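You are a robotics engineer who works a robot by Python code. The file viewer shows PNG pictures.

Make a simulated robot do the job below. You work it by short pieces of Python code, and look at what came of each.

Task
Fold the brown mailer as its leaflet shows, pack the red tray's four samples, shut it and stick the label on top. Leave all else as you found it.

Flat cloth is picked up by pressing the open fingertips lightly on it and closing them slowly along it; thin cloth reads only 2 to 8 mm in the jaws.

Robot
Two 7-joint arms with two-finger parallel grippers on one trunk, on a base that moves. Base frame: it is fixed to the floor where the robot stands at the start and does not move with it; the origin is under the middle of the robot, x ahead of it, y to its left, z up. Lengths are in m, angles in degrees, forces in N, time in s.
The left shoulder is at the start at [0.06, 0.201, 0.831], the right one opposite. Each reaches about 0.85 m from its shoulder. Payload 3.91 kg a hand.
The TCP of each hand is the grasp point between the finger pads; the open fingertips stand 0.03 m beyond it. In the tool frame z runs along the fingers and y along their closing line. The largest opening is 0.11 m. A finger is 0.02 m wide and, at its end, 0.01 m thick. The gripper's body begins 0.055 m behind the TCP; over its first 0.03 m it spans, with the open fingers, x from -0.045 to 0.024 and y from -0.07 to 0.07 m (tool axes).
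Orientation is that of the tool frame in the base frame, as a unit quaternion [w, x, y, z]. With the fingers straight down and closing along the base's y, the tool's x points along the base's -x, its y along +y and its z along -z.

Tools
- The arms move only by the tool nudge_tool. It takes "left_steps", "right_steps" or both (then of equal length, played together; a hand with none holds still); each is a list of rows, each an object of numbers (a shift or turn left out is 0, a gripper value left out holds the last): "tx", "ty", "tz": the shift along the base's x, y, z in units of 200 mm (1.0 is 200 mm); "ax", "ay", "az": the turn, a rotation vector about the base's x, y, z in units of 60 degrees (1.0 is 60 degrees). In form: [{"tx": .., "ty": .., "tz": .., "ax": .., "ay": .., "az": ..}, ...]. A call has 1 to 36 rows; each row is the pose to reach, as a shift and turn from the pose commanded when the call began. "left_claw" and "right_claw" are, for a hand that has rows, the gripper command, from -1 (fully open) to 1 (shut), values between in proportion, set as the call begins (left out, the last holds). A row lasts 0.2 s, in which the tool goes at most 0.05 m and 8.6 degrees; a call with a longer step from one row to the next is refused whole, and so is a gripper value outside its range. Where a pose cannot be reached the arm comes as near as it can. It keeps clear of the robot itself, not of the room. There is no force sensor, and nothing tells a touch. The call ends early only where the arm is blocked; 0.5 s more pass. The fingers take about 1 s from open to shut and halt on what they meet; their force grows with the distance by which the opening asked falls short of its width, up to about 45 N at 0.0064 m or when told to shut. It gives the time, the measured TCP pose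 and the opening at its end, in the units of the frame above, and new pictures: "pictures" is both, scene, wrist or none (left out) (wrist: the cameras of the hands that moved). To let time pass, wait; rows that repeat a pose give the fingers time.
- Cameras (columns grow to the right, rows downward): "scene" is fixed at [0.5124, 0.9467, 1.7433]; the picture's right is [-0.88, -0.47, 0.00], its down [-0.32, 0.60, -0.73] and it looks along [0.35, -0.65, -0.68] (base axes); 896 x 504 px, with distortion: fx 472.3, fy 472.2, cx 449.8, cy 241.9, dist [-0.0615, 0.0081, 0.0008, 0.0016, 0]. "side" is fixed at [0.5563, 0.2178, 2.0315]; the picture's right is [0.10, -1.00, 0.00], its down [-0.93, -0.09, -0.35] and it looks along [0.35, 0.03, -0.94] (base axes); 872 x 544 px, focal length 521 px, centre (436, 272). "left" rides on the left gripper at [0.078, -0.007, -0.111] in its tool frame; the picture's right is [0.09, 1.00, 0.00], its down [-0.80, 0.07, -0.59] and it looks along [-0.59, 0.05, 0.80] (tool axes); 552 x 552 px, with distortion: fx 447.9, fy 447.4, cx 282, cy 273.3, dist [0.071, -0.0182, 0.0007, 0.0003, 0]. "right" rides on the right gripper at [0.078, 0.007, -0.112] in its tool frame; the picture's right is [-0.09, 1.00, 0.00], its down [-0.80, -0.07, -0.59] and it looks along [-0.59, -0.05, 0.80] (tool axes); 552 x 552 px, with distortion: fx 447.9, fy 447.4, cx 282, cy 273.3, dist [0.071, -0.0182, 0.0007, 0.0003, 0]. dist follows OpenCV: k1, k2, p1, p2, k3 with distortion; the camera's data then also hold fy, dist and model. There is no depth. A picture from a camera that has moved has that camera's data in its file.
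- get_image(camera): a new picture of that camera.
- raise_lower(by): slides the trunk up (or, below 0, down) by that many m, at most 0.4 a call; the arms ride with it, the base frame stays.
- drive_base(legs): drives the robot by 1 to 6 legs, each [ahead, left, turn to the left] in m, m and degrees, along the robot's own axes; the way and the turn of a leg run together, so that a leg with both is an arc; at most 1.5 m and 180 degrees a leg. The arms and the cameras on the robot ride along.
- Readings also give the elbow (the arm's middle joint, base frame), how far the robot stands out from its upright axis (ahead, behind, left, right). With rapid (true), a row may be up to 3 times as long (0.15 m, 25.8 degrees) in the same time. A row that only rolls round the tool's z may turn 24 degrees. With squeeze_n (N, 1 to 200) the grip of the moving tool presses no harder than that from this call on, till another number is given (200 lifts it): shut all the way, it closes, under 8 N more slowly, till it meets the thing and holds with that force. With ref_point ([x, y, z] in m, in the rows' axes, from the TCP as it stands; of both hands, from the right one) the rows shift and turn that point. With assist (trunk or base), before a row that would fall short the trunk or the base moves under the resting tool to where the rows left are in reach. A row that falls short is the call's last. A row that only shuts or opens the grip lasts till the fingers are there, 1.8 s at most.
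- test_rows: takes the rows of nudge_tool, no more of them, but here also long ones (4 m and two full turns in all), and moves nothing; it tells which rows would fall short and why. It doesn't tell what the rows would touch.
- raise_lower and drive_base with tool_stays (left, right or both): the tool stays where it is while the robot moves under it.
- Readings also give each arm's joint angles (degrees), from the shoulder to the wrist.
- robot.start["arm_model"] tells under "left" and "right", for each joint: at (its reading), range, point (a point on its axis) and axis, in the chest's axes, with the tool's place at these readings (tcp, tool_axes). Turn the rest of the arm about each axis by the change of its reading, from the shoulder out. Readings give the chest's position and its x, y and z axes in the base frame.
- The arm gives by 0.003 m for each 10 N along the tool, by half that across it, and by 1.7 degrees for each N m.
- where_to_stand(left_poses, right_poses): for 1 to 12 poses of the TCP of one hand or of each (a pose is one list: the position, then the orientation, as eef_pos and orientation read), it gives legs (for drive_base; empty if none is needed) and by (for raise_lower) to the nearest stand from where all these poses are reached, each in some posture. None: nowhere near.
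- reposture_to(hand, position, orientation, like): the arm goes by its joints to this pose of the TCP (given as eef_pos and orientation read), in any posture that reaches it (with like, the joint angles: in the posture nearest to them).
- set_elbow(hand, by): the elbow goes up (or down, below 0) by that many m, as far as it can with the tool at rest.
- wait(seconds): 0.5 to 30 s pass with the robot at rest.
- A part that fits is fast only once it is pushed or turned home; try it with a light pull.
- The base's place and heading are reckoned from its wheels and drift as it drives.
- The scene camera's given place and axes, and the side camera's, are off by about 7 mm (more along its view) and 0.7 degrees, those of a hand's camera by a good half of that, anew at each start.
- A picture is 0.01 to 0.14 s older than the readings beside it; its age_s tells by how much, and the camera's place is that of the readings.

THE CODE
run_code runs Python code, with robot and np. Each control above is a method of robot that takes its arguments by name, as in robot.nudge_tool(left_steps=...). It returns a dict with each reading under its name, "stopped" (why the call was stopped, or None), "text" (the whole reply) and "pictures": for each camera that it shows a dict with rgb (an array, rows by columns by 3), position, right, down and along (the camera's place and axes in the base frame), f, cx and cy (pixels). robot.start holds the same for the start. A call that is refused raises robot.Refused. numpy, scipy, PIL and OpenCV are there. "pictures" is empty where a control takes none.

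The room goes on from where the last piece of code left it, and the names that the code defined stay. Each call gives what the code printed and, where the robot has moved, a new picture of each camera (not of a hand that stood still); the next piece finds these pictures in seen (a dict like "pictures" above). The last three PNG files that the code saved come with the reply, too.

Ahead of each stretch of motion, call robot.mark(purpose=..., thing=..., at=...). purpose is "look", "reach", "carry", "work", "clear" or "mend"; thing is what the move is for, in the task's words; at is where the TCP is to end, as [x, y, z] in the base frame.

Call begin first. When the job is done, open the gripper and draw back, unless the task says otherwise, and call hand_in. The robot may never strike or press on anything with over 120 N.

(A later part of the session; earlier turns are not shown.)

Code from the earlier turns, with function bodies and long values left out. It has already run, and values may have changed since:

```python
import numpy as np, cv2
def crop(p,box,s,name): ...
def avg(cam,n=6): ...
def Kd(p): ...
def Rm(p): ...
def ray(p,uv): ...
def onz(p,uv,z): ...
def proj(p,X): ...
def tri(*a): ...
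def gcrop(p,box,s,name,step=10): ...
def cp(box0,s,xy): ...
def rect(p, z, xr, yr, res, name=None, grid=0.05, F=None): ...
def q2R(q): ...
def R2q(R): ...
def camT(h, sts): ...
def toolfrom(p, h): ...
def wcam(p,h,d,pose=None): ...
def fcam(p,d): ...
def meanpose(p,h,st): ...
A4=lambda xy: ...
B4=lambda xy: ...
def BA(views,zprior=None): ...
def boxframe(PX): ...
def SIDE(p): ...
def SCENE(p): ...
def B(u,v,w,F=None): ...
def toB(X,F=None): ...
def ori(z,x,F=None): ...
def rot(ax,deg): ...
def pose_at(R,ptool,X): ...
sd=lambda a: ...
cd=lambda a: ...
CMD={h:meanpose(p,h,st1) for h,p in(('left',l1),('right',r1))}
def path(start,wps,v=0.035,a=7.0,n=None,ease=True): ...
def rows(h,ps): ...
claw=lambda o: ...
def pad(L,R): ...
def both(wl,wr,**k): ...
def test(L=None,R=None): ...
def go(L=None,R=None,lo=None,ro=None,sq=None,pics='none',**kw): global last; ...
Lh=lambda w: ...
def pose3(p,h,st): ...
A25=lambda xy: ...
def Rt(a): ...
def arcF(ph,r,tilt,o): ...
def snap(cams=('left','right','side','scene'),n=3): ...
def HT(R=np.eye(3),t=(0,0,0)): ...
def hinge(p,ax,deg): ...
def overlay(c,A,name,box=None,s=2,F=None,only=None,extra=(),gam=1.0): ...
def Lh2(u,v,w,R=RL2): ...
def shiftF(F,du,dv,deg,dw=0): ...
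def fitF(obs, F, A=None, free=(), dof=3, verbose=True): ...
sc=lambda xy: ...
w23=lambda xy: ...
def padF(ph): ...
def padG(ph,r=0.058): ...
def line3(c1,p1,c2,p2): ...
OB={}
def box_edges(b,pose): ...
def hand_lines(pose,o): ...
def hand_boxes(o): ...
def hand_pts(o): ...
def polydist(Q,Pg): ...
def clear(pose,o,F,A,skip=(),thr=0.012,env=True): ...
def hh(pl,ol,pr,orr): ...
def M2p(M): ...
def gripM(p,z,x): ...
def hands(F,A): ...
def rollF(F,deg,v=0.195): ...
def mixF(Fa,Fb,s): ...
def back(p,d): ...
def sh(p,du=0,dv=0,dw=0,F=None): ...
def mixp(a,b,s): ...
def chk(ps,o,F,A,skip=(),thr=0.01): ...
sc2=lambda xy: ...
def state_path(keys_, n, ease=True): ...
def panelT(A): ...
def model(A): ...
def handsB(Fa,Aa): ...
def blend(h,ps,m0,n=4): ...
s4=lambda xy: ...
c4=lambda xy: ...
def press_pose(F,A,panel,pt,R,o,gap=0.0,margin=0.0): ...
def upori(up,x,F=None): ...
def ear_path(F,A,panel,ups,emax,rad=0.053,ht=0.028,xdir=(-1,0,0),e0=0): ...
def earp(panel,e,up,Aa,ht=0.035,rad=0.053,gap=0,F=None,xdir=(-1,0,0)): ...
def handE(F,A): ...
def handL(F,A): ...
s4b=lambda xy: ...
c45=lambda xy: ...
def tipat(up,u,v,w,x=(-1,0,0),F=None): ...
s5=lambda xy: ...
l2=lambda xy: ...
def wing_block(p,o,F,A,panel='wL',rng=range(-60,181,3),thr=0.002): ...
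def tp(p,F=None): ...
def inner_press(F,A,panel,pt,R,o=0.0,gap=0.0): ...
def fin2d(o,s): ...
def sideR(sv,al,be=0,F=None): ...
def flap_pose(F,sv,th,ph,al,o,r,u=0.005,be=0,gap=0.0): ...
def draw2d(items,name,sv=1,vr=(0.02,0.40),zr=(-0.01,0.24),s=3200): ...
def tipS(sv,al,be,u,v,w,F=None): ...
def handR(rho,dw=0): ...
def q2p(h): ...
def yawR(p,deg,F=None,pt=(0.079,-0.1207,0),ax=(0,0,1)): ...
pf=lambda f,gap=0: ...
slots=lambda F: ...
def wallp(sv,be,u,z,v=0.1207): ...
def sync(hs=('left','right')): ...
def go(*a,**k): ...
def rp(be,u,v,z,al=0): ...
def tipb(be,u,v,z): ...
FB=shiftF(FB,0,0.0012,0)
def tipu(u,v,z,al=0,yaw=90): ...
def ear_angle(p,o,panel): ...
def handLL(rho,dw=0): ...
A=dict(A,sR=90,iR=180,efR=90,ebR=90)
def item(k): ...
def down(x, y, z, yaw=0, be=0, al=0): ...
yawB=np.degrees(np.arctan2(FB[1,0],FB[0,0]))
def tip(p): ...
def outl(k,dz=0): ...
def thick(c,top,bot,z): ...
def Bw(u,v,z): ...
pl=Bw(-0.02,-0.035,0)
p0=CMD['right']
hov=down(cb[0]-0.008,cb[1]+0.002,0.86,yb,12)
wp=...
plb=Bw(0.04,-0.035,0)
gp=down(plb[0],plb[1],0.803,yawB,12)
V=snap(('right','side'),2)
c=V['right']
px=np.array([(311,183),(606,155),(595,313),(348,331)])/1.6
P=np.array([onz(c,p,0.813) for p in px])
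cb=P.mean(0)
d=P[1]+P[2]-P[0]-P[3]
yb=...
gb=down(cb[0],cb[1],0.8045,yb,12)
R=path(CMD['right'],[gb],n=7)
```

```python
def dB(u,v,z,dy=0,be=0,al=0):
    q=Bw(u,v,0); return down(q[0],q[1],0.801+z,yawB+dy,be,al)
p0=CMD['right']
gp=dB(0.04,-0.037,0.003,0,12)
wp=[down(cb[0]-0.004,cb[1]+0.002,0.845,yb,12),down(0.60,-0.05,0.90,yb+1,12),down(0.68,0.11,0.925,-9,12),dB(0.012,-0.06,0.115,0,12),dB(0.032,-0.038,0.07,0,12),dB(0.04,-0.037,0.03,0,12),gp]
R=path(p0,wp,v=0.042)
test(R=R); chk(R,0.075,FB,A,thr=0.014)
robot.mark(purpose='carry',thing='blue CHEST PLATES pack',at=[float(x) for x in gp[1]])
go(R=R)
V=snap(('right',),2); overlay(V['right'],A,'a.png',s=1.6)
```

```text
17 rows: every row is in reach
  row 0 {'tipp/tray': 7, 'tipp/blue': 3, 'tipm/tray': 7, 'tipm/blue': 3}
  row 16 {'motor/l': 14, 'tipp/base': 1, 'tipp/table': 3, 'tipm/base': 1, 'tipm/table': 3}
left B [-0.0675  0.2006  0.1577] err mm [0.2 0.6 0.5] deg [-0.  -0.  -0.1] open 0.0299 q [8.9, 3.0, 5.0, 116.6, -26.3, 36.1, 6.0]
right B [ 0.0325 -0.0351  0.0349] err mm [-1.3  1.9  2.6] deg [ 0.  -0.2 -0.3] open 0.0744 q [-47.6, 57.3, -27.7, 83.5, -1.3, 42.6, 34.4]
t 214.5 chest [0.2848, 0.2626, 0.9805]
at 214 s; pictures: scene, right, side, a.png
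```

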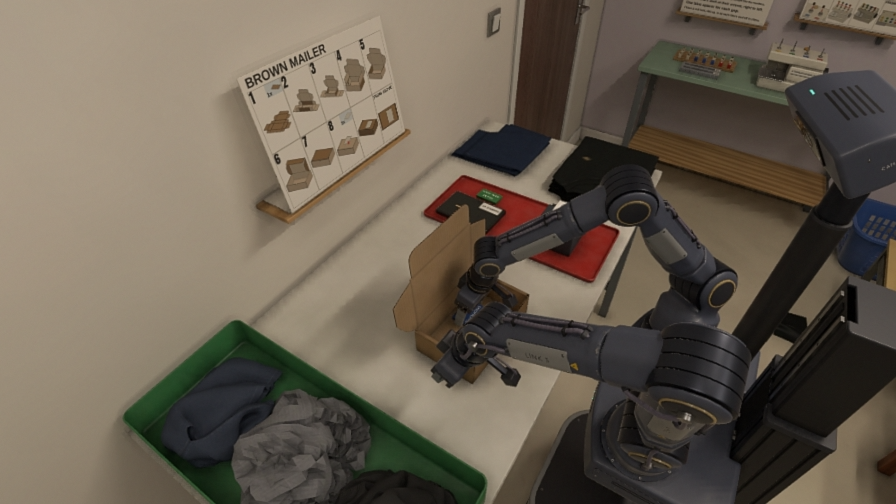

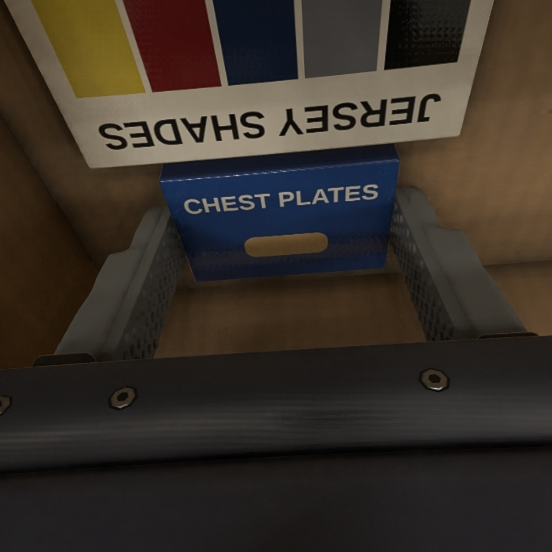

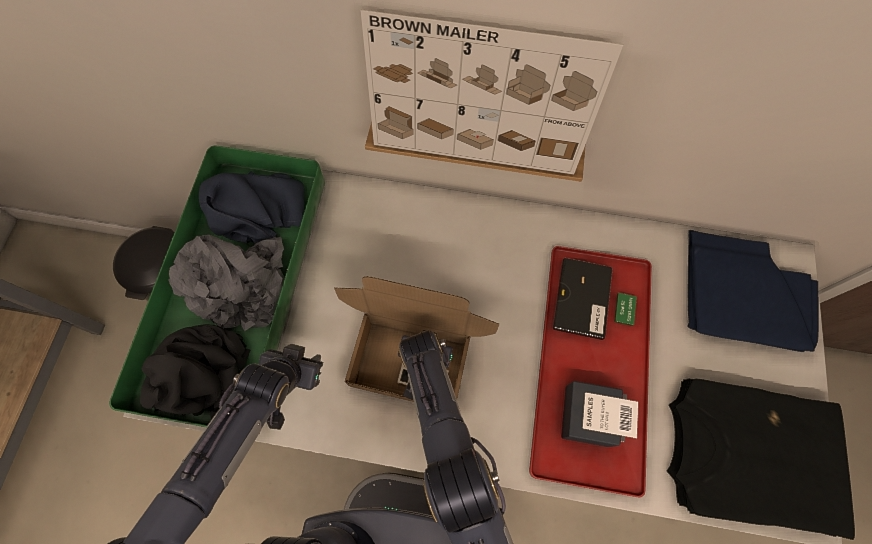

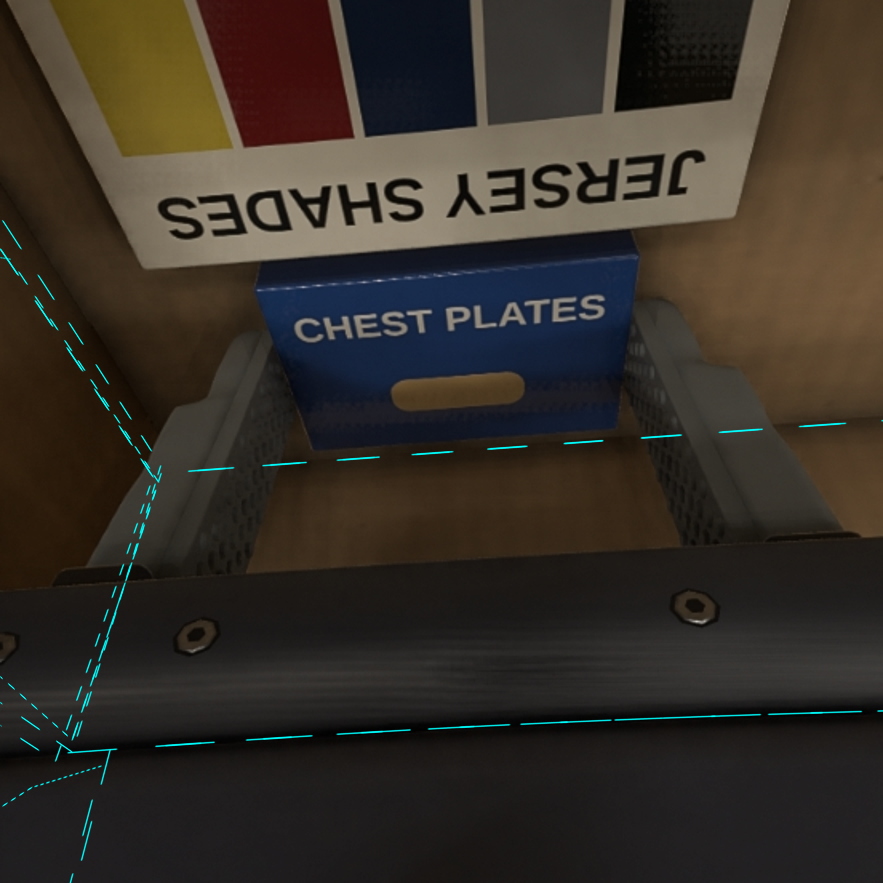

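```python
cg,yg,_,_=item('green'); cg=np.array([0.968,-0.2095,0.813])
p0=CMD['right']
hov=down(cg[0]-0.012,cg[1]-0.002,0.855,yg,18)
wp=[dB(0.034,-0.037,0.045,0,12),dB(0.012,-0.05,0.10,0,12),dB(0.0,-0.13,0.125,0,13),down(0.81,0.0,0.93,-7,15),down(0.92,-0.17,0.90,yg,18),hov]
R=path(p0,wp,v=0.042)
test(R=R); chk(R,0.086,FB,A,thr=0.014)
gg=down(cg[0],cg[1]-0.003,0.8055,yg,18)
test(R=R+[gg])
robot.mark(purpose='clear',thing='blue CHEST PLATES pack',at=[float(x) for x in wp[1][1]])
go(R=[CMD['right']],ro=0.086)
robot.mark(purpose='reach',thing='green HANG TAGS pack',at=[float(x) for x in gg[1]])
go(R=R)
V=snap(('right','side','scene'),3); overlay(V['right'],None,'a.png',s=1.8,extra=[outl(k) for k in OB],gam=0.7); overlay(V['side'],A,'b.png',(270,260,560,440),5)
```

```text
18 rows: every row is in reach
19 rows: every row is in reach
left B [-0.0673  0.2006  0.1576] err mm [0.4 0.6 0.4] deg [0.  0.1 0. ] open 0.0299 q [8.9, 3.0, 5.0, 116.6, -26.3, 36.1, 6.0]
right B [ 0.0339 -0.0358  0.0334] err mm [0.2 1.2 1.1] deg [ 0.  -0.1 -0.3] open 0.0863 q [-47.5, 57.3, -27.8, 83.6, -1.3, 42.5, 34.4]
t 215.1 chest [0.285, 0.2625, 0.9804]
left B [-0.0682  0.1995  0.1574] err mm [-0.6 -0.5  0.2] deg [ 0.1 -0.1  0. ] open 0.0299 q [8.9, 2.9, 5.0, 116.7, -26.3, 36.0, 6.0]
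right B [ 0.2301 -0.4853  0.0822] err mm [-2.9 -0.9 -0.3] deg [ 0.2 -0.1 -0.1] open 0.0863 q [9.7, 57.5, -23.7, 37.3, 8.1, 62.8, -21.3]
t 219.1 chest [0.2852, 0.2621, 0.9807]
at 219 s; pictures: scene, right, side, a.png, b.png
```

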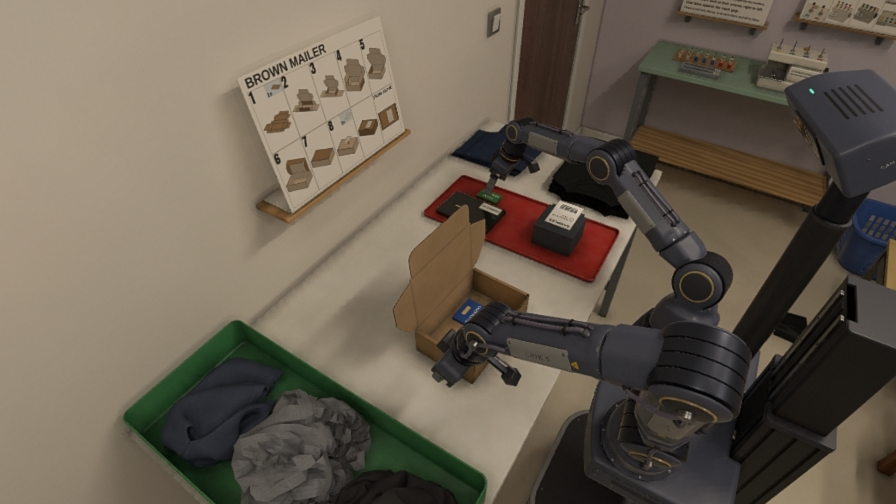

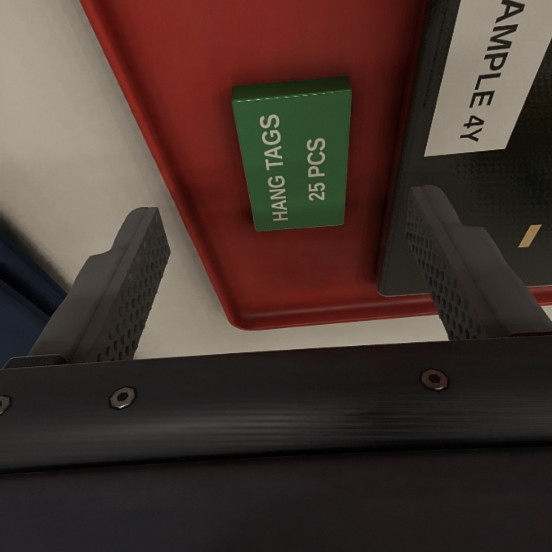

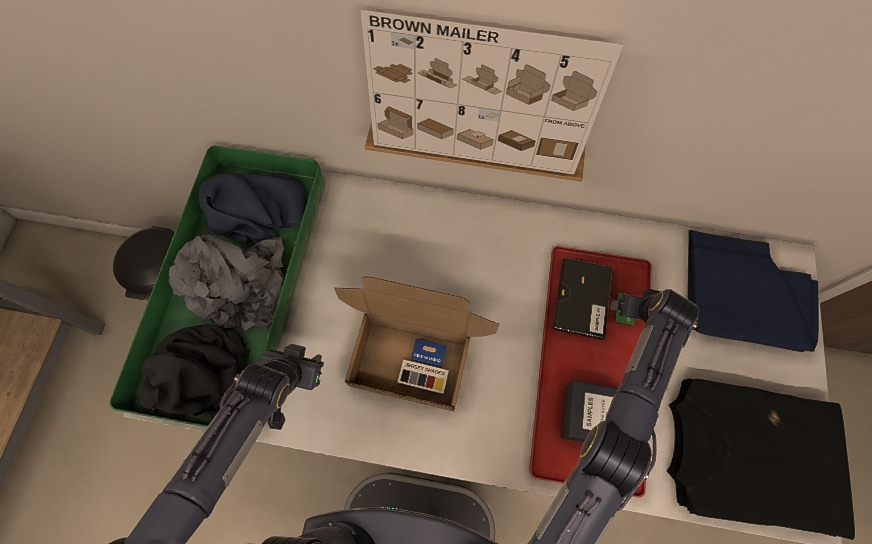

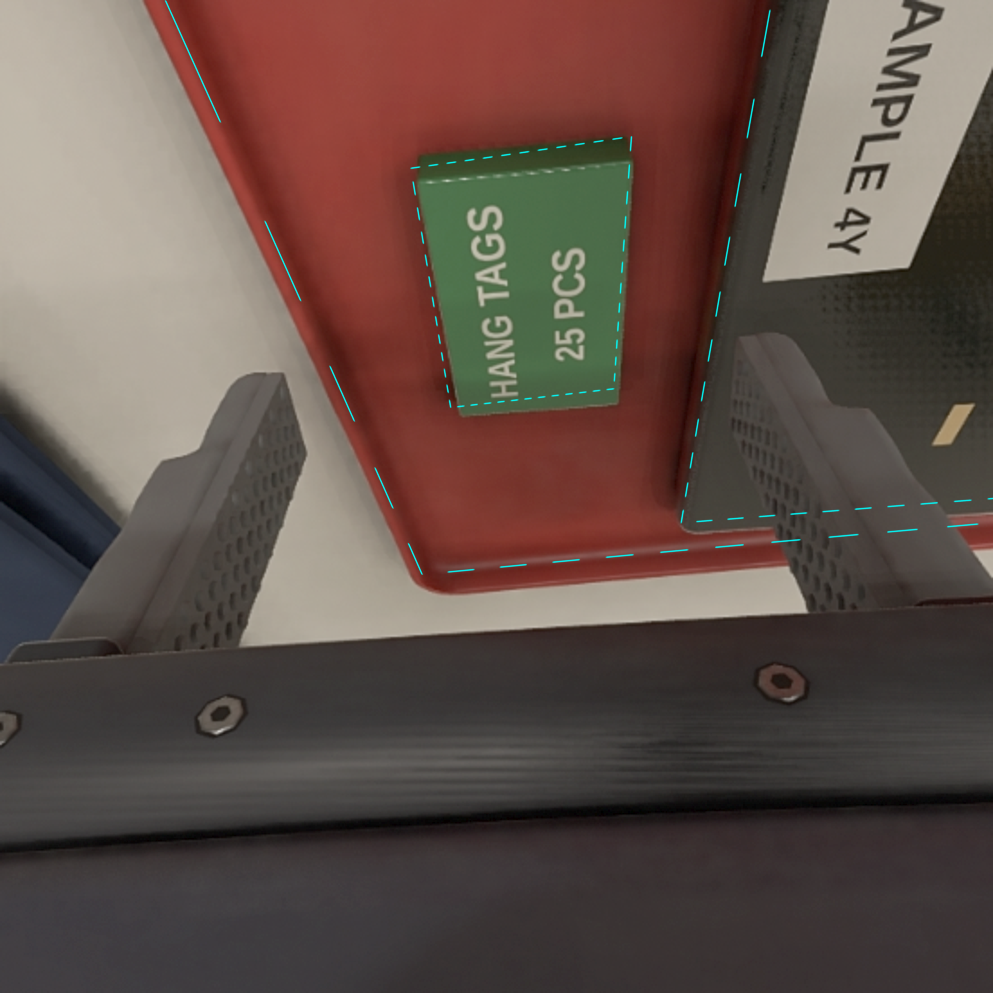

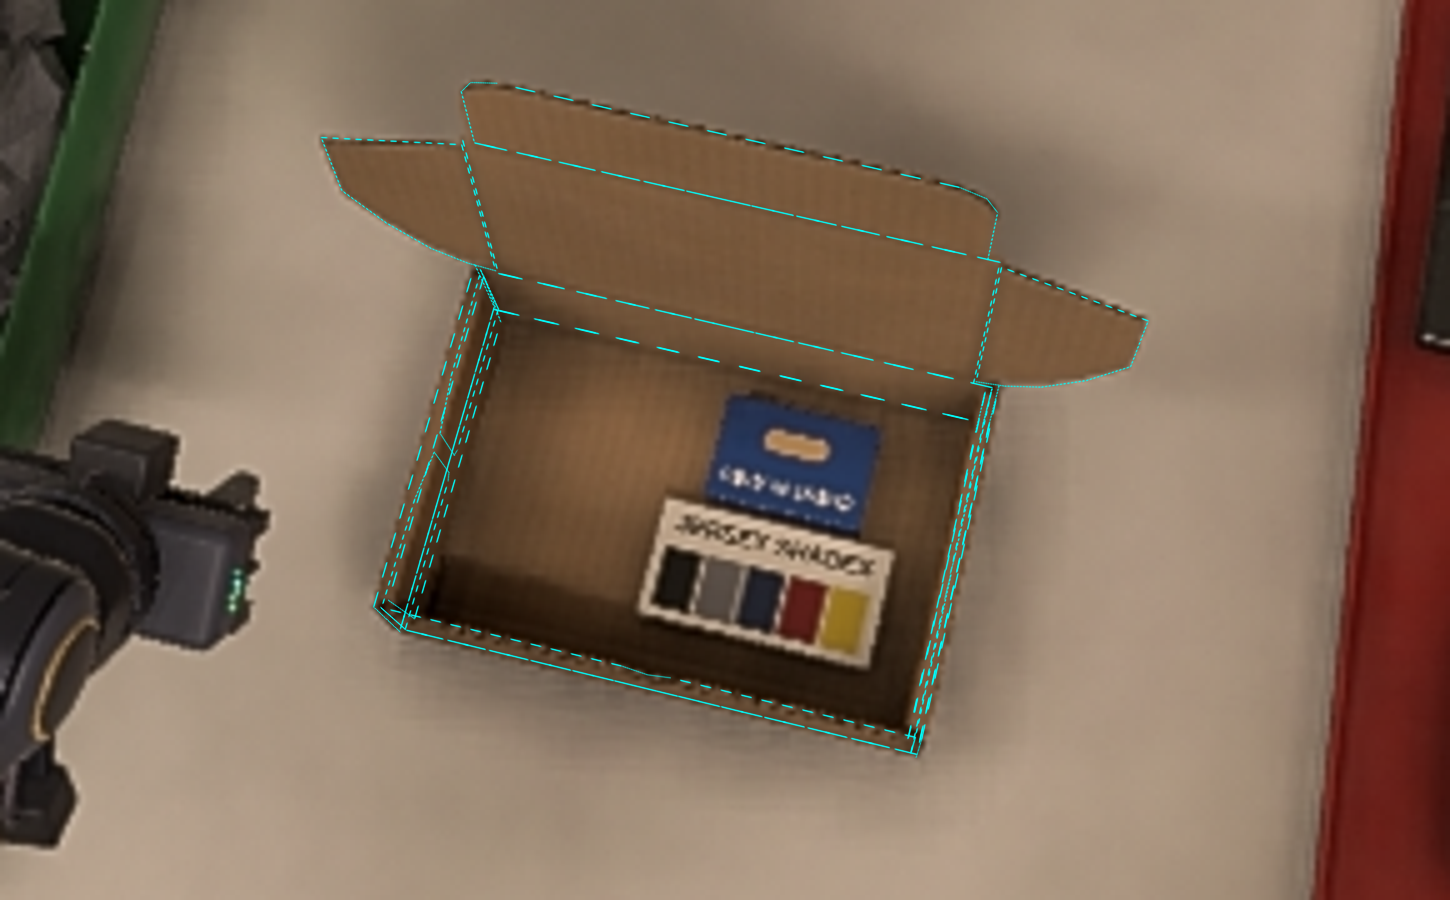

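```python
c=V['right']; cg_hov=c; px=np.array([(417,184),(633,161),(618,403),(461,416)])/1.8
for z in (0.811,0.813,0.815):
    P=np.array([onz(c,p,z) for p in px]); print(z,P.mean(0).round(4),[round(float(np.linalg.norm(P[i]-P[(i+1)%4])),4) for i in range(4)])
print(thick(c,px[0],np.array((420,157))/1.8,0.813),thick(c,px[1],np.array((628,137))/1.8,0.813))
P=np.array([onz(c,p,0.813) for p in px]); cg=P.mean(0); d=P[2]+P[3]-P[0]-P[1]; yg=np.degrees(np.arctan2(d[1],d[0])); print(cg,yg)
gcrop(c,(340,0,552,330),4,'a.png')
im=overlay(c,None,'b.png',(340,0,552,330),4,gam=0.5)
Fg=np.eye(4); Fg[:3,:3]=rot((0,0,1),yg); Fg[:3,3]=cg
for z in (0.803,0.812,0.818):
    print(z,'shirt edge',[toB(onz(c,np.array(p)/1.8,z),Fg) for p in [(684,500),(722,290),(773,10)]])
print('rim inner',[toB(onz(c,np.array(p)/1.8,0.806),Fg) for p in [(180,20),(300,270),(400,490)]])
```

```text
0.811 [ 0.9718 -0.2095  0.811 ] [0.0451, 0.0745, 0.0448, 0.0742]
0.813 [ 0.97   -0.2093  0.813 ] [0.0445, 0.0735, 0.0442, 0.0733]
0.815 [ 0.9682 -0.2091  0.815 ] [0.0439, 0.0725, 0.0436, 0.0723]
(array([ 0.9313, -0.2269,  0.813 ]), np.float64(0.0096), np.float64(0.9)) (array([ 0.9359, -0.1827,  0.813 ]), np.float64(0.0086), np.float64(0.1))
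[ 0.97   -0.2093  0.813 ] -7.06789077579807
0.803 shirt edge [array([ 0.1015,  0.0486, -0.01  ]), array([ 0.0076,  0.0484, -0.01  ]), array([-0.0583,  0.0479, -0.01  ])]
0.812 shirt edge [array([ 0.0882,  0.0458, -0.001 ]), array([-0.0004,  0.0456, -0.001 ]), array([-0.0626,  0.0452, -0.001 ])]
0.818 shirt edge [array([0.0794, 0.044 , 0.005 ]), array([-0.0057,  0.0438,  0.005 ]), array([-0.0654,  0.0434,  0.005 ])]
rim inner [array([-0.0673, -0.06  , -0.007 ]), array([-0.0116, -0.0548, -0.007 ]), array([ 0.0798, -0.0477, -0.007 ])]
at 219 s; pictures: a.png, b.png
```

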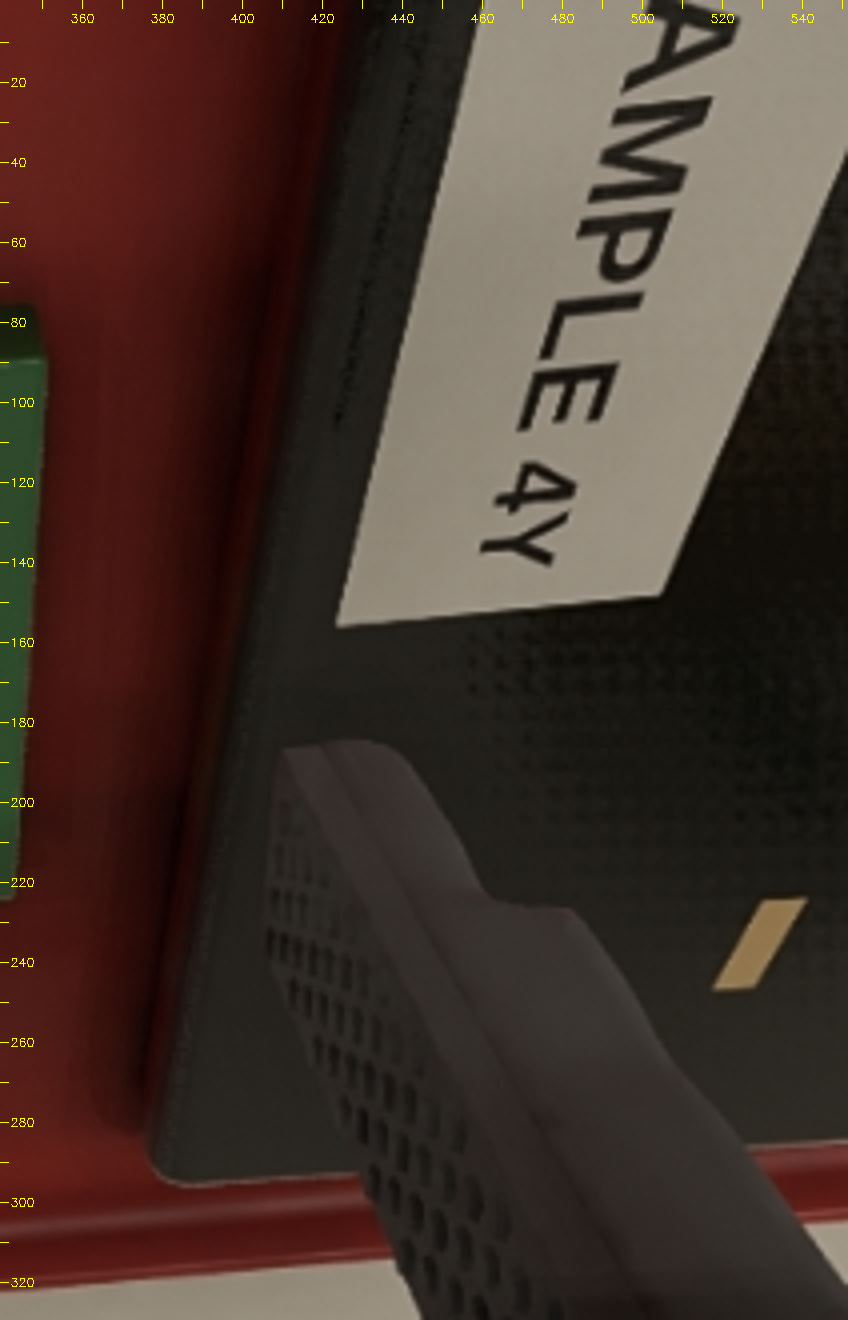

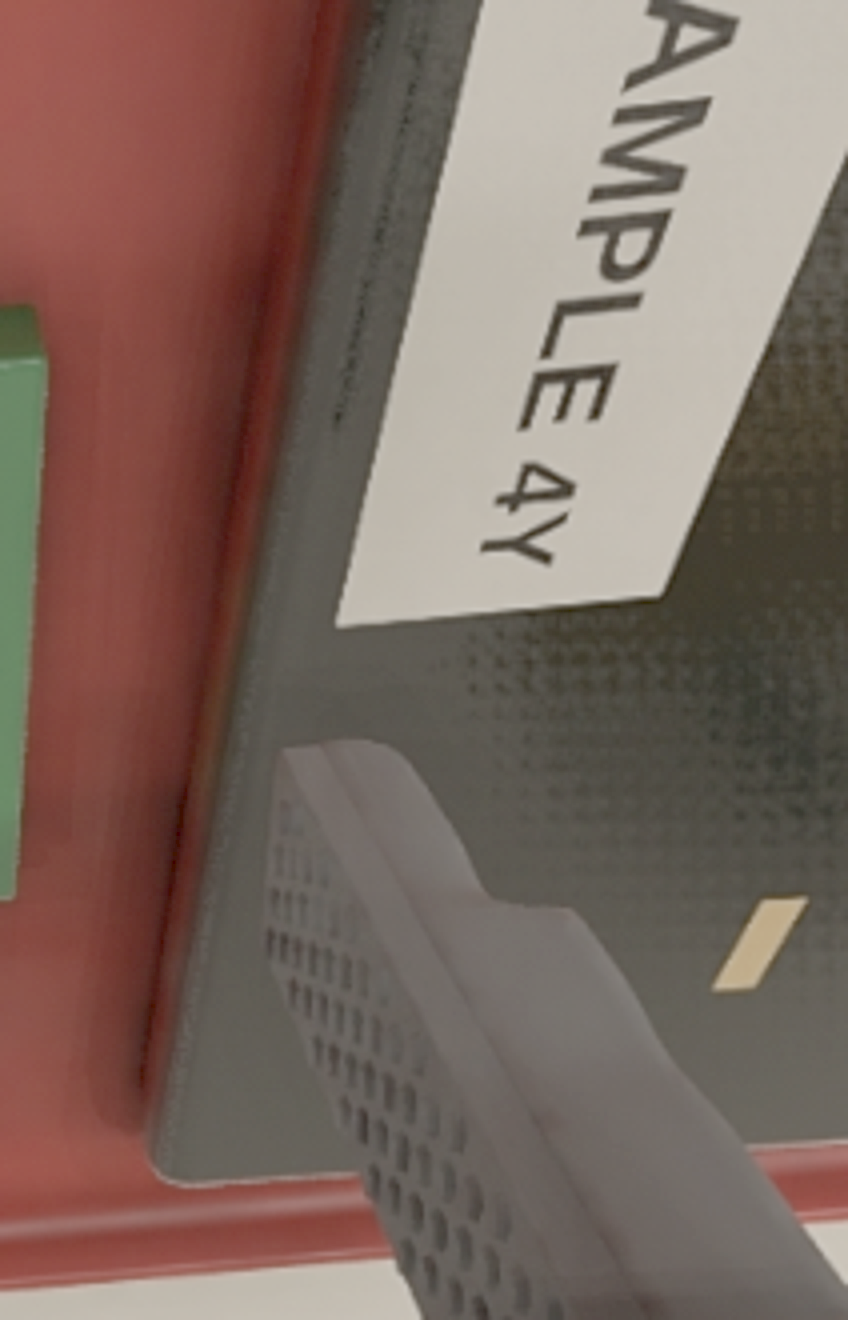

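```python
for be in (18,15,13):
    gg=down(cg[0]+0.001,cg[1]-0.002,0.8055,yg,be)
    gp=dB(0.015,0.058,0.0035,0,be)
    R=path(CMD['right'],[gg],n=7)
    wp=[down(cg[0]-0.008,cg[1],0.845,yg,be),down(0.90,-0.13,0.895,yg,be),down(0.78,0.08,0.925,-7.3,be),dB(0.0,-0.03,0.12,0,be),dB(0.008,0.05,0.085,0,be),dB(0.014,0.058,0.035,0,be),gp]
    R2=path(gg,wp,v=0.042)
    print(be); test(R=R+R2); chk(R2[3:],0.046,FB,A,thr=0.014); print(clear(gp,0.058,FB,A,thr=0.02))
print(min(hh(CMD['left'],0.03,p,0.046) for p in R2) if True else '')
```

```text
18
28 rows: every row is in reach
  row 17 {'body/efL': 11, 'body/sL': 8, 'body/iL': 4, 'tipp/base': 0, 'tipp/table': 2, 'tipm/base': 0, 'tipm/table': 2}
{'body/efL': 11, 'body/sL': 8, 'body/iL': 4, 'tipp/base': 0, 'tipp/iL': 18, 'tipp/table': 2, 'finp/efL': 18, 'finp/ebL': 18, 'finp/iL': 12, 'tipm/base': 0, 'tipm/table': 2}
15
28 rows: every row is in reach
  row 17 {'body/efL': 13, 'body/sL': 10, 'body/iL': 6, 'tipp/base': 1, 'tipp/table': 3, 'tipm/base': 1, 'tipm/table': 3}
{'body/efL': 13, 'body/sL': 10, 'body/iL': 6, 'tipp/base': 1, 'tipp/iL': 18, 'tipp/table': 3, 'finp/efL': 18, 'finp/ebL': 18, 'finp/iL': 12, 'tipm/base': 1, 'tipm/table': 3}
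13
28 rows: every row is in reach
  row 17 {'body/sL': 11, 'body/iL': 8, 'tipp/base': 1, 'tipp/table': 3, 'tipm/base': 1, 'tipm/table': 3}
{'body/efL': 15, 'body/sL': 11, 'body/iL': 8, 'tipp/base': 1, 'tipp/iL': 18, 'tipp/table': 3, 'finp/efL': 18, 'finp/ebL': 18, 'finp/iL': 12, 'tipm/base': 1, 'tipm/table': 3}
42
at 219 s; pictures: scene, side
```

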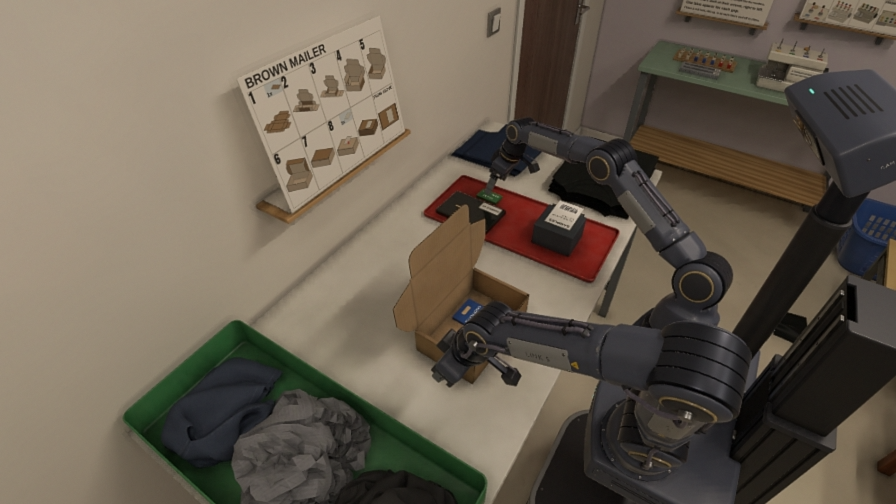

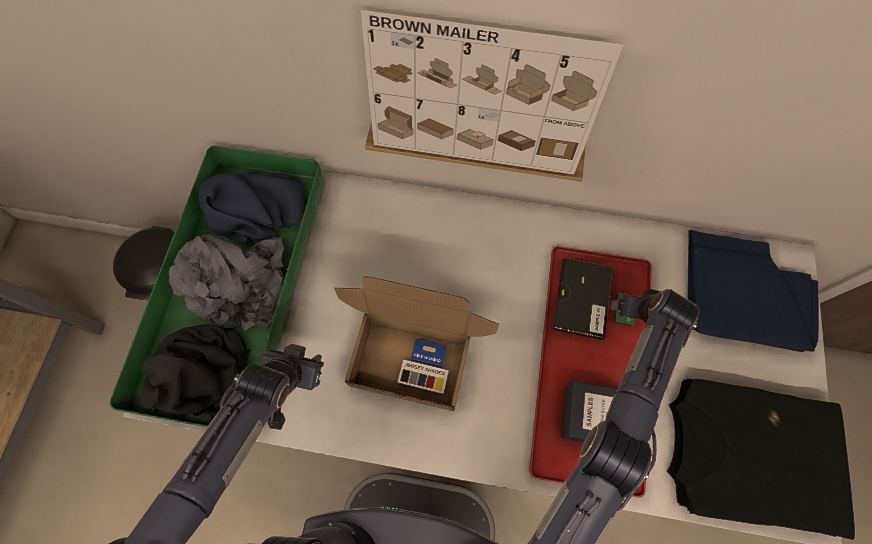

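```python
be=15
gg=down(cg[0]+0.002,cg[1]-0.001,0.8055,yg,be)
R=path(CMD['right'],[mixp(CMD['right'],gg,0.25),gg],n=8)
robot.mark(purpose='reach',thing='green HANG TAGS pack',at=[float(x) for x in gg[1]])
go(R=R,ro=0.06)
V=snap(('right',),2); cg_low=V['right']; overlay(V['right'],None,'a.png',s=1.8,gam=0.7)
e=np.array(last['right_eef_pos'])-gg[1]
if abs(e[2])<0.005: go(R=[CMD['right']],ro=0.0,sq=15)
```

```text
left B [-0.0689  0.2015  0.1577] err mm [-1.2  1.5  0.5] deg [-0.  -0.1 -0.1] open 0.0299 q [8.9, 3.2, 5.0, 116.6, -26.4, 35.9, 6.0]
right B [ 0.2499 -0.4794  0.0508] err mm [-0.3  1.5 17.3] deg [ 1.9 -0.5  0. ] open 0.0599 q [13.6, 68.6, -22.5, 19.6, 9.0, 71.7, -19.0]
t 221.6 chest [0.2834, 0.2626, 0.9805]
at 222 s; pictures: scene, right, side, a.png
```

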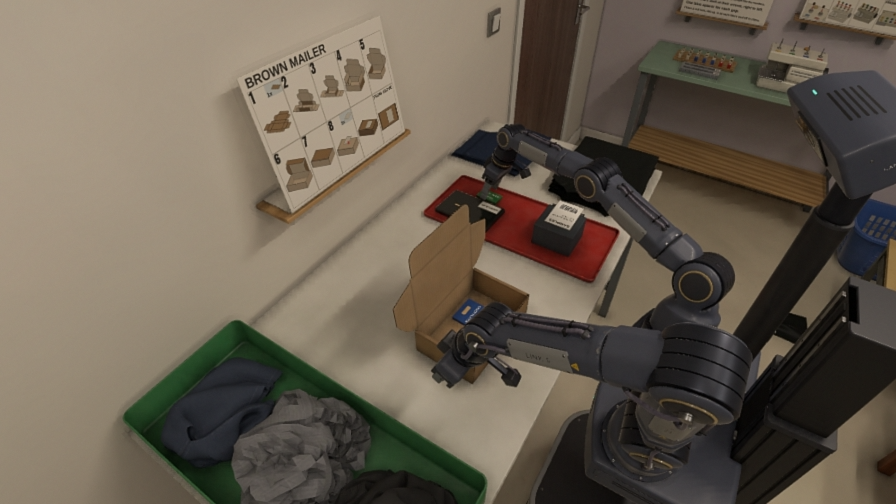

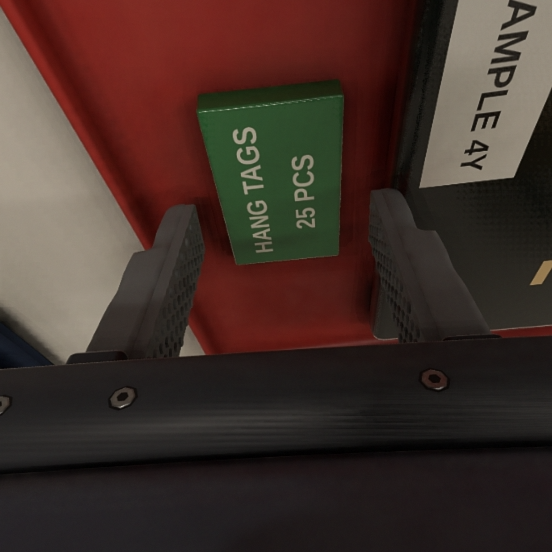

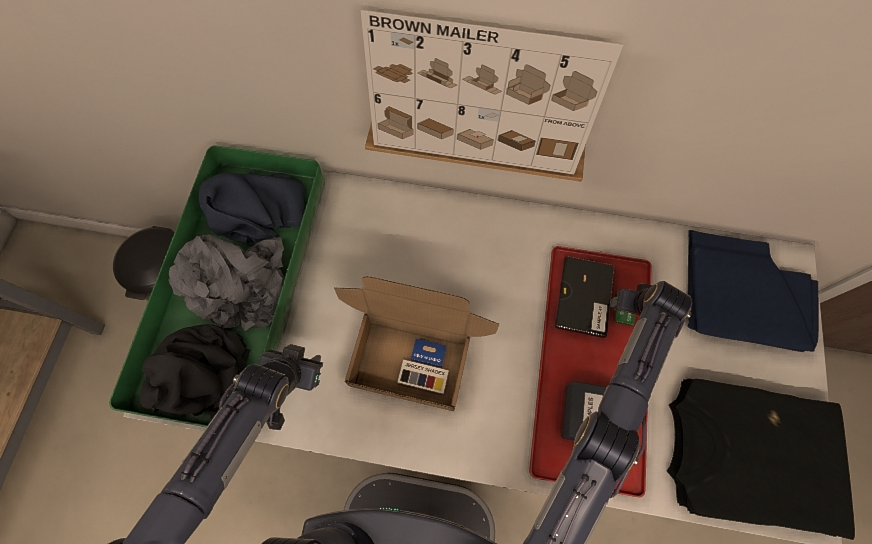

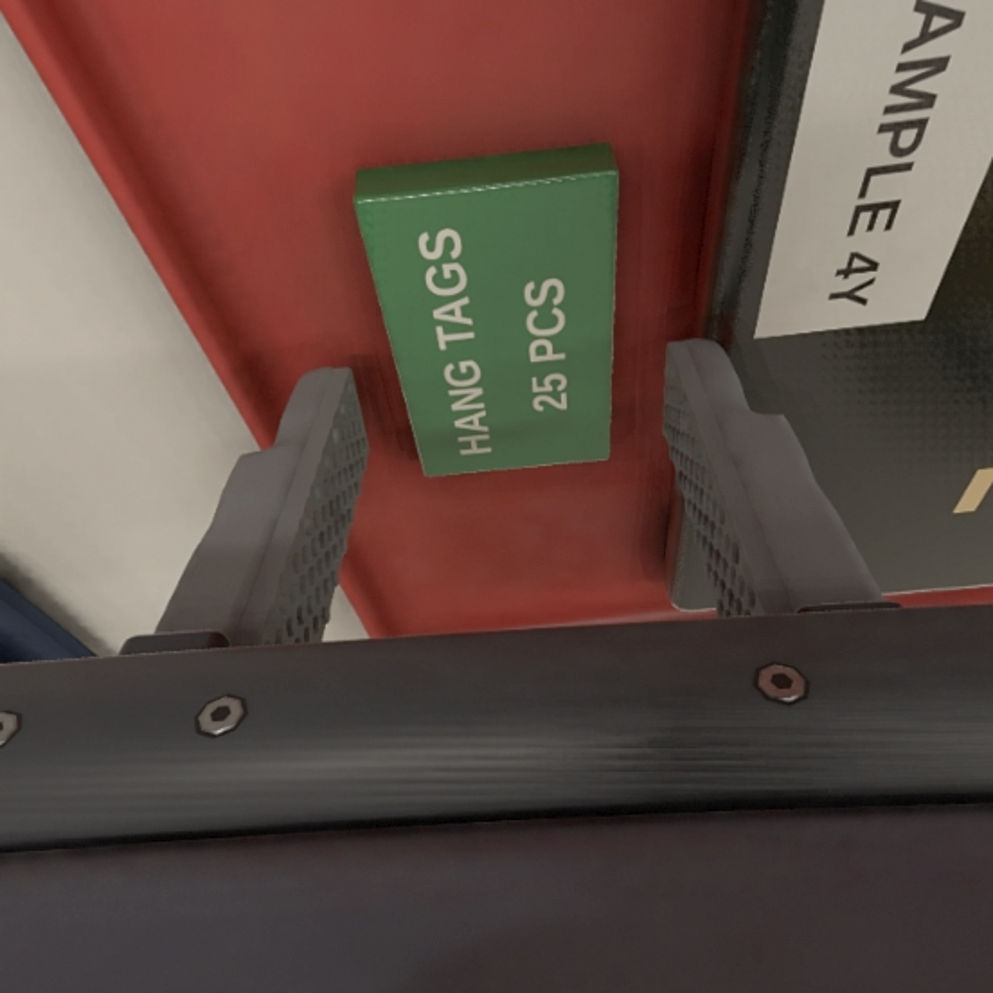

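```python
V=snap(('right','side','scene'),3); c=V['right']
px2=np.array([(356,203),(618,171),(609,459),(426,476)])/1.8
for a,b in zip(px,px2): print(tri((cg_hov,a),(c,b)))
p=q2p('right'); print('tip',tip(p),toB(tip(p),Fg))
for s in (1,-1):
    for y in (0.03,0.04):
        print(s,y,toB(p[1]+p[0]@np.array([0,s*y,0.03]),Fg))
for z in (0.803,0.812,0.818,0.824):
    print(z,'shirt edge',[toB(onz(c,np.array(q)/1.8,z),Fg) for q in [(669,590),(706,330),(755,10)]],'label corner',toB(onz(c,np.array((753,338))/1.8,z),Fg),toB(onz(cg_hov,np.array((763,282))/1.8,z),Fg))
overlay(V['side'],None,'a.png',(520,230,700,370),7,extra=[outl(k) for k in OB],gam=0.7)
overlay(V['scene'],None,'b.png',(410,150,560,260),8,extra=[outl(k) for k in OB],gam=0.6)
overlay(c,None,'c.png',(330,60,552,350),4,gam=0.5)
```

```text
(array([ 0.9316, -0.2269,  0.812 ]), [0.0004, 0.0004])
(array([ 0.9285, -0.1835,  0.8242]), [0.0, 0.0])
(array([ 1.013 , -0.1919,  0.8093]), [0.0, 0.0])
(array([ 1.0101, -0.2375,  0.8072]), [0.0003, 0.0003])
tip [ 0.9723 -0.2078  0.8229] [0.0021 0.0018 0.0099]
1 0.03 [0.0021 0.0317 0.0109]
1 0.04 [0.0021 0.0417 0.0112]
-1 0.03 [ 0.0021 -0.0282  0.0089]
-1 0.04 [ 0.0021 -0.0382  0.0086]
0.803 shirt edge [array([ 0.1169,  0.0439, -0.01  ]), array([ 0.0078,  0.0438, -0.01  ]), array([-0.0552,  0.0439, -0.01  ])] label corner [ 0.0115  0.0545 -0.01  ] [ 0.0061  0.0583 -0.01  ]
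0.812 shirt edge [array([ 0.1015,  0.0412, -0.001 ]), array([-0.0003,  0.0411, -0.001 ]), array([-0.059 ,  0.0411, -0.001 ])] label corner [ 0.0032  0.051  -0.001 ] [-0.0018  0.055  -0.001 ]
0.818 shirt edge [array([0.0912, 0.0394, 0.005 ]), array([-0.0057,  0.0393,  0.005 ]), array([-0.0616,  0.0393,  0.005 ])] label corner [-0.0024  0.0487  0.005 ] [-0.007   0.0528  0.005 ]
0.824 shirt edge [array([0.0809, 0.0376, 0.011 ]), array([-0.0111,  0.0375,  0.011 ]), array([-0.0642,  0.0375,  0.011 ])] label corner [-0.0079  0.0464  0.011 ] [-0.0123  0.0506  0.011 ]
at 222 s; pictures: a.png, b.png, c.png
```

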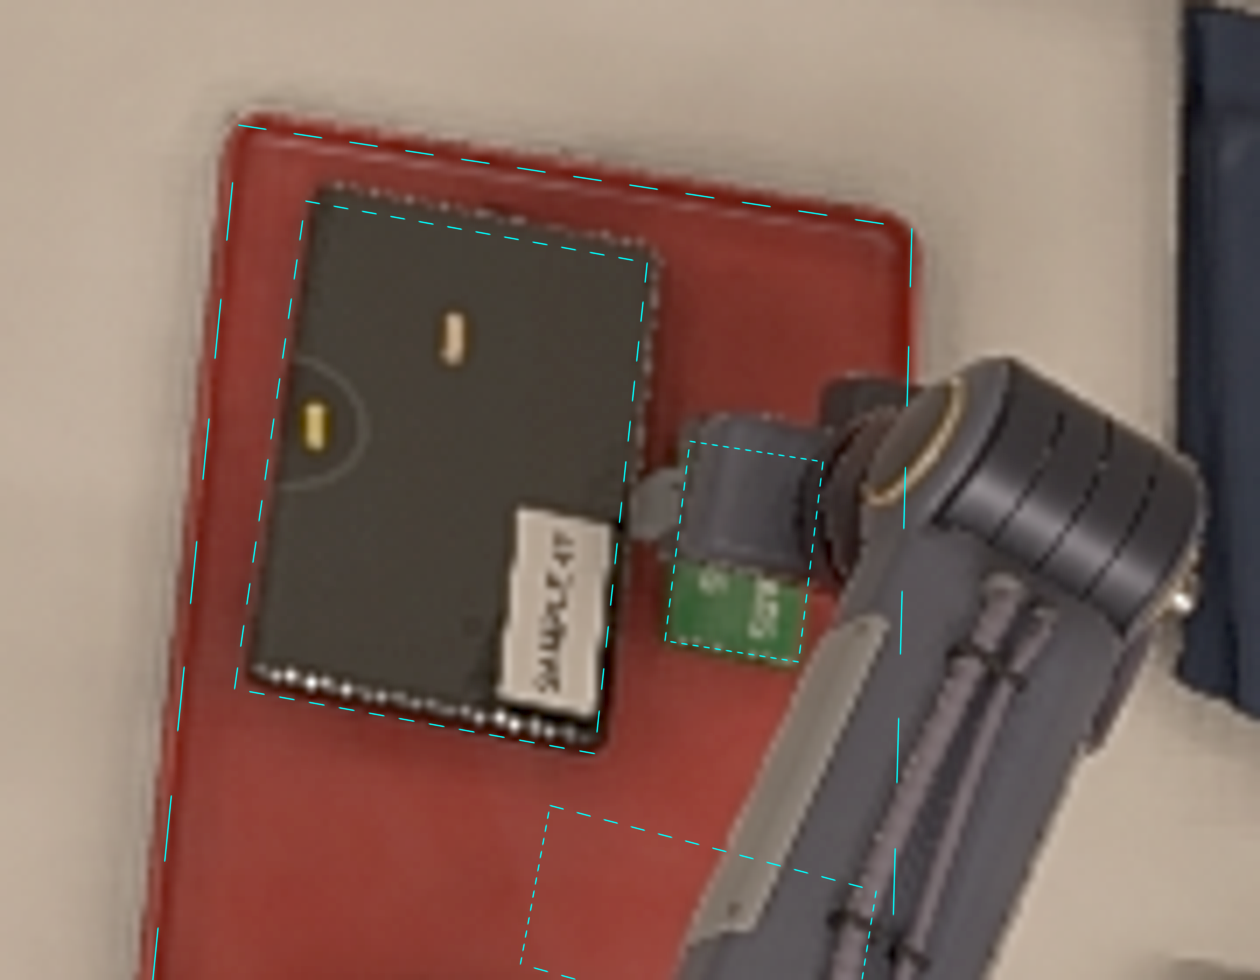

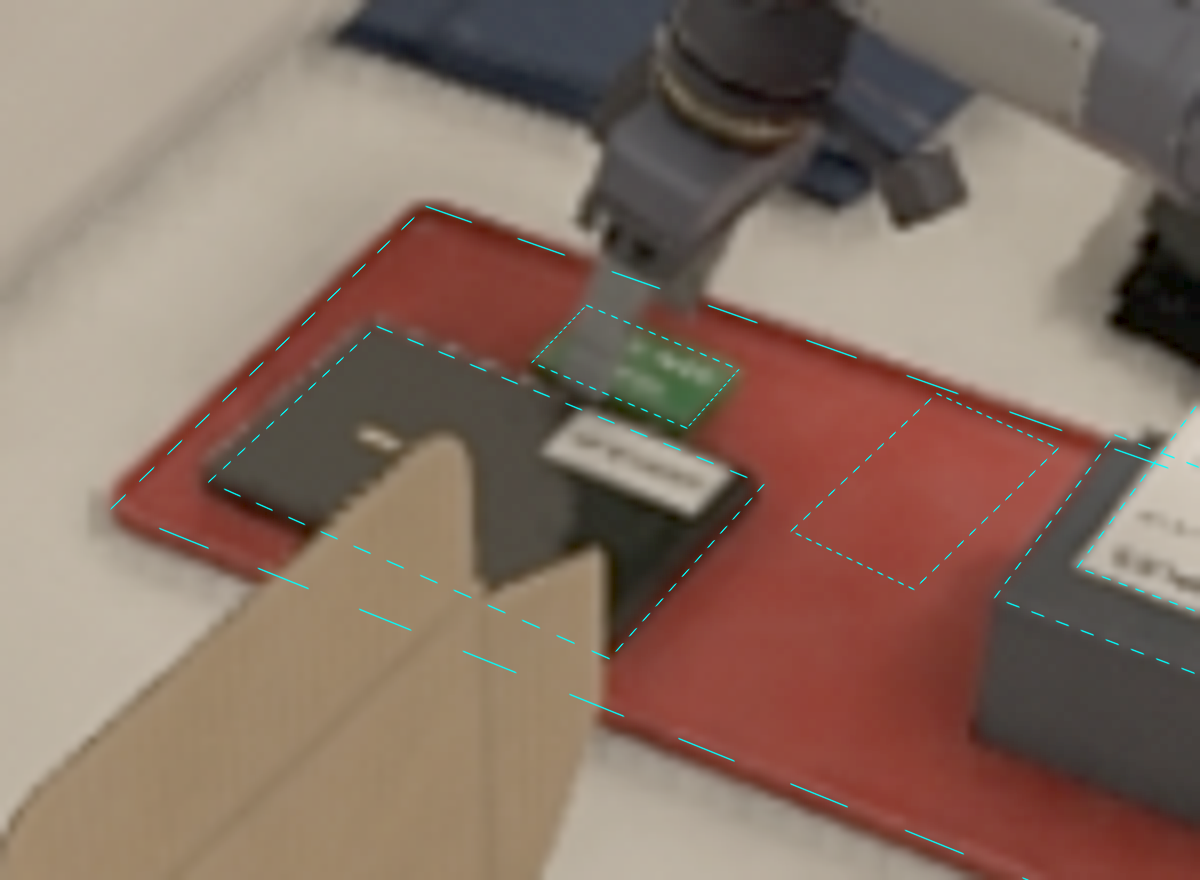

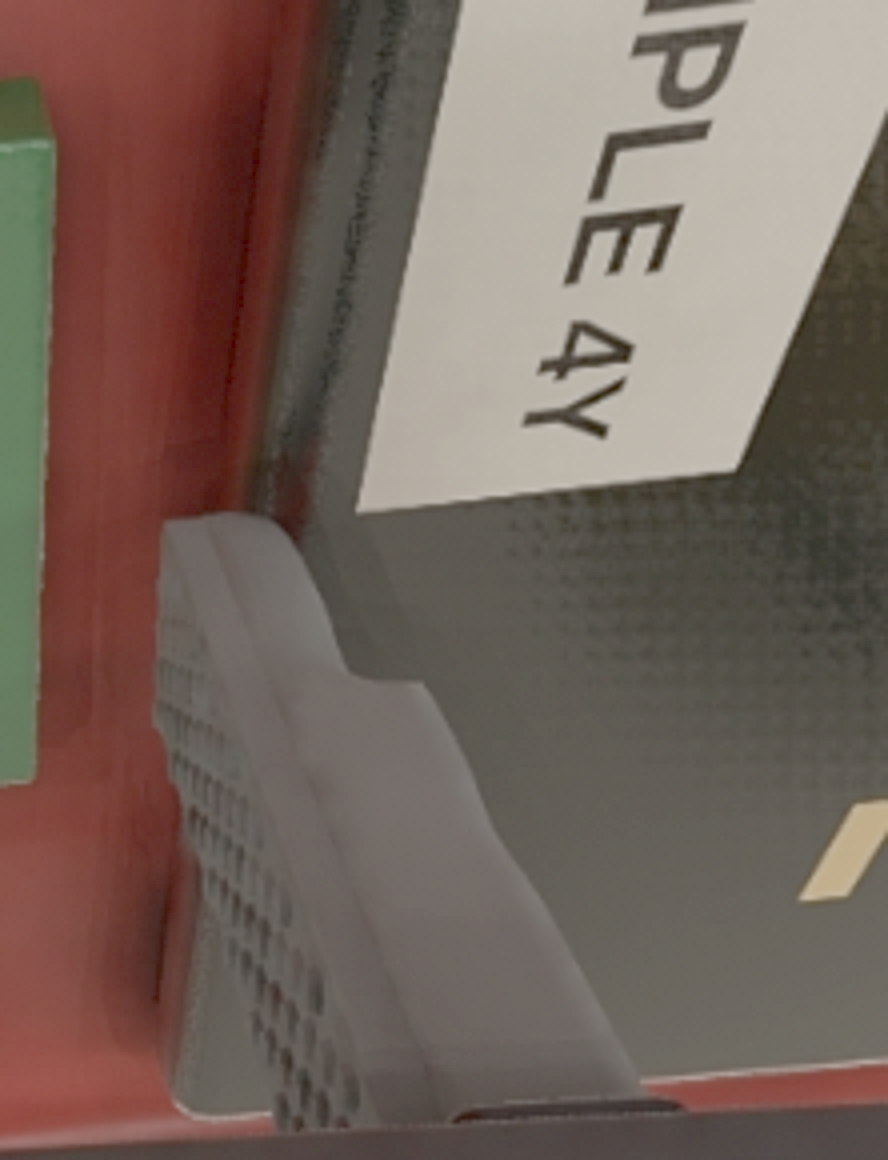

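```python
def dG(u,v,z,be=15):
    q=Fg[:3,:3]@np.array([u,v,0])+Fg[:3,3]; return down(q[0],q[1],z,yg,be)
gg=dG(0.002,-0.006,0.8055)
R=[dG(0.002,-0.001,0.816),dG(0.001,-0.002,0.827),dG(0.001,-0.006,0.828),dG(0.001,-0.0065,0.824),dG(0.002,-0.006,0.815),dG(0.002,-0.006,0.808),gg]
robot.mark(purpose='mend',thing='green HANG TAGS pack',at=[float(x) for x in gg[1]])
go(R=R)
e=np.array(last['right_eef_pos'])-gg[1]
if abs(e[2])<0.005:
    robot.mark(purpose='reach',thing='green HANG TAGS pack',at=[float(x) for x in gg[1]])
    go(R=[CMD['right']],ro=0.0,sq=15)
V=snap(('right',),2); overlay(V['right'],None,'a.png',s=1.8,gam=0.7)
```

```text
left B [-0.0686  0.201   0.1584] err mm [-0.9  1.   1.2] deg [ 0.2 -0.1  0. ] open 0.0299 q [8.9, 2.9, 5.0, 116.7, -26.3, 36.0, 6.0]
right B [ 0.2496 -0.4855  0.0357] err mm [-0.5  0.7  2.2] deg [ 0.1 -0.3 -0.2] open 0.0596 q [13.6, 68.9, -23.1, 21.6, 7.9, 69.2, -19.0]
t 223.4 chest [0.2867, 0.2623, 0.9811]
left B [-0.0685  0.201   0.1582] err mm [-0.9  1.   1. ] deg [ 0.2 -0.1  0. ] open 0.0299 q [8.9, 2.9, 5.0, 116.7, -26.3, 36.0, 6.0]
right B [ 0.2498 -0.4858  0.0354] err mm [-0.4  0.4  1.9] deg [ 0.1  0.  -0.2] open 0.0443 q [13.7, 69.4, -23.1, 20.3, 7.9, 70.1, -18.9]
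t 225.1 chest [0.2868, 0.2623, 0.9811]
at 225 s; pictures: scene, right, side, a.png
```

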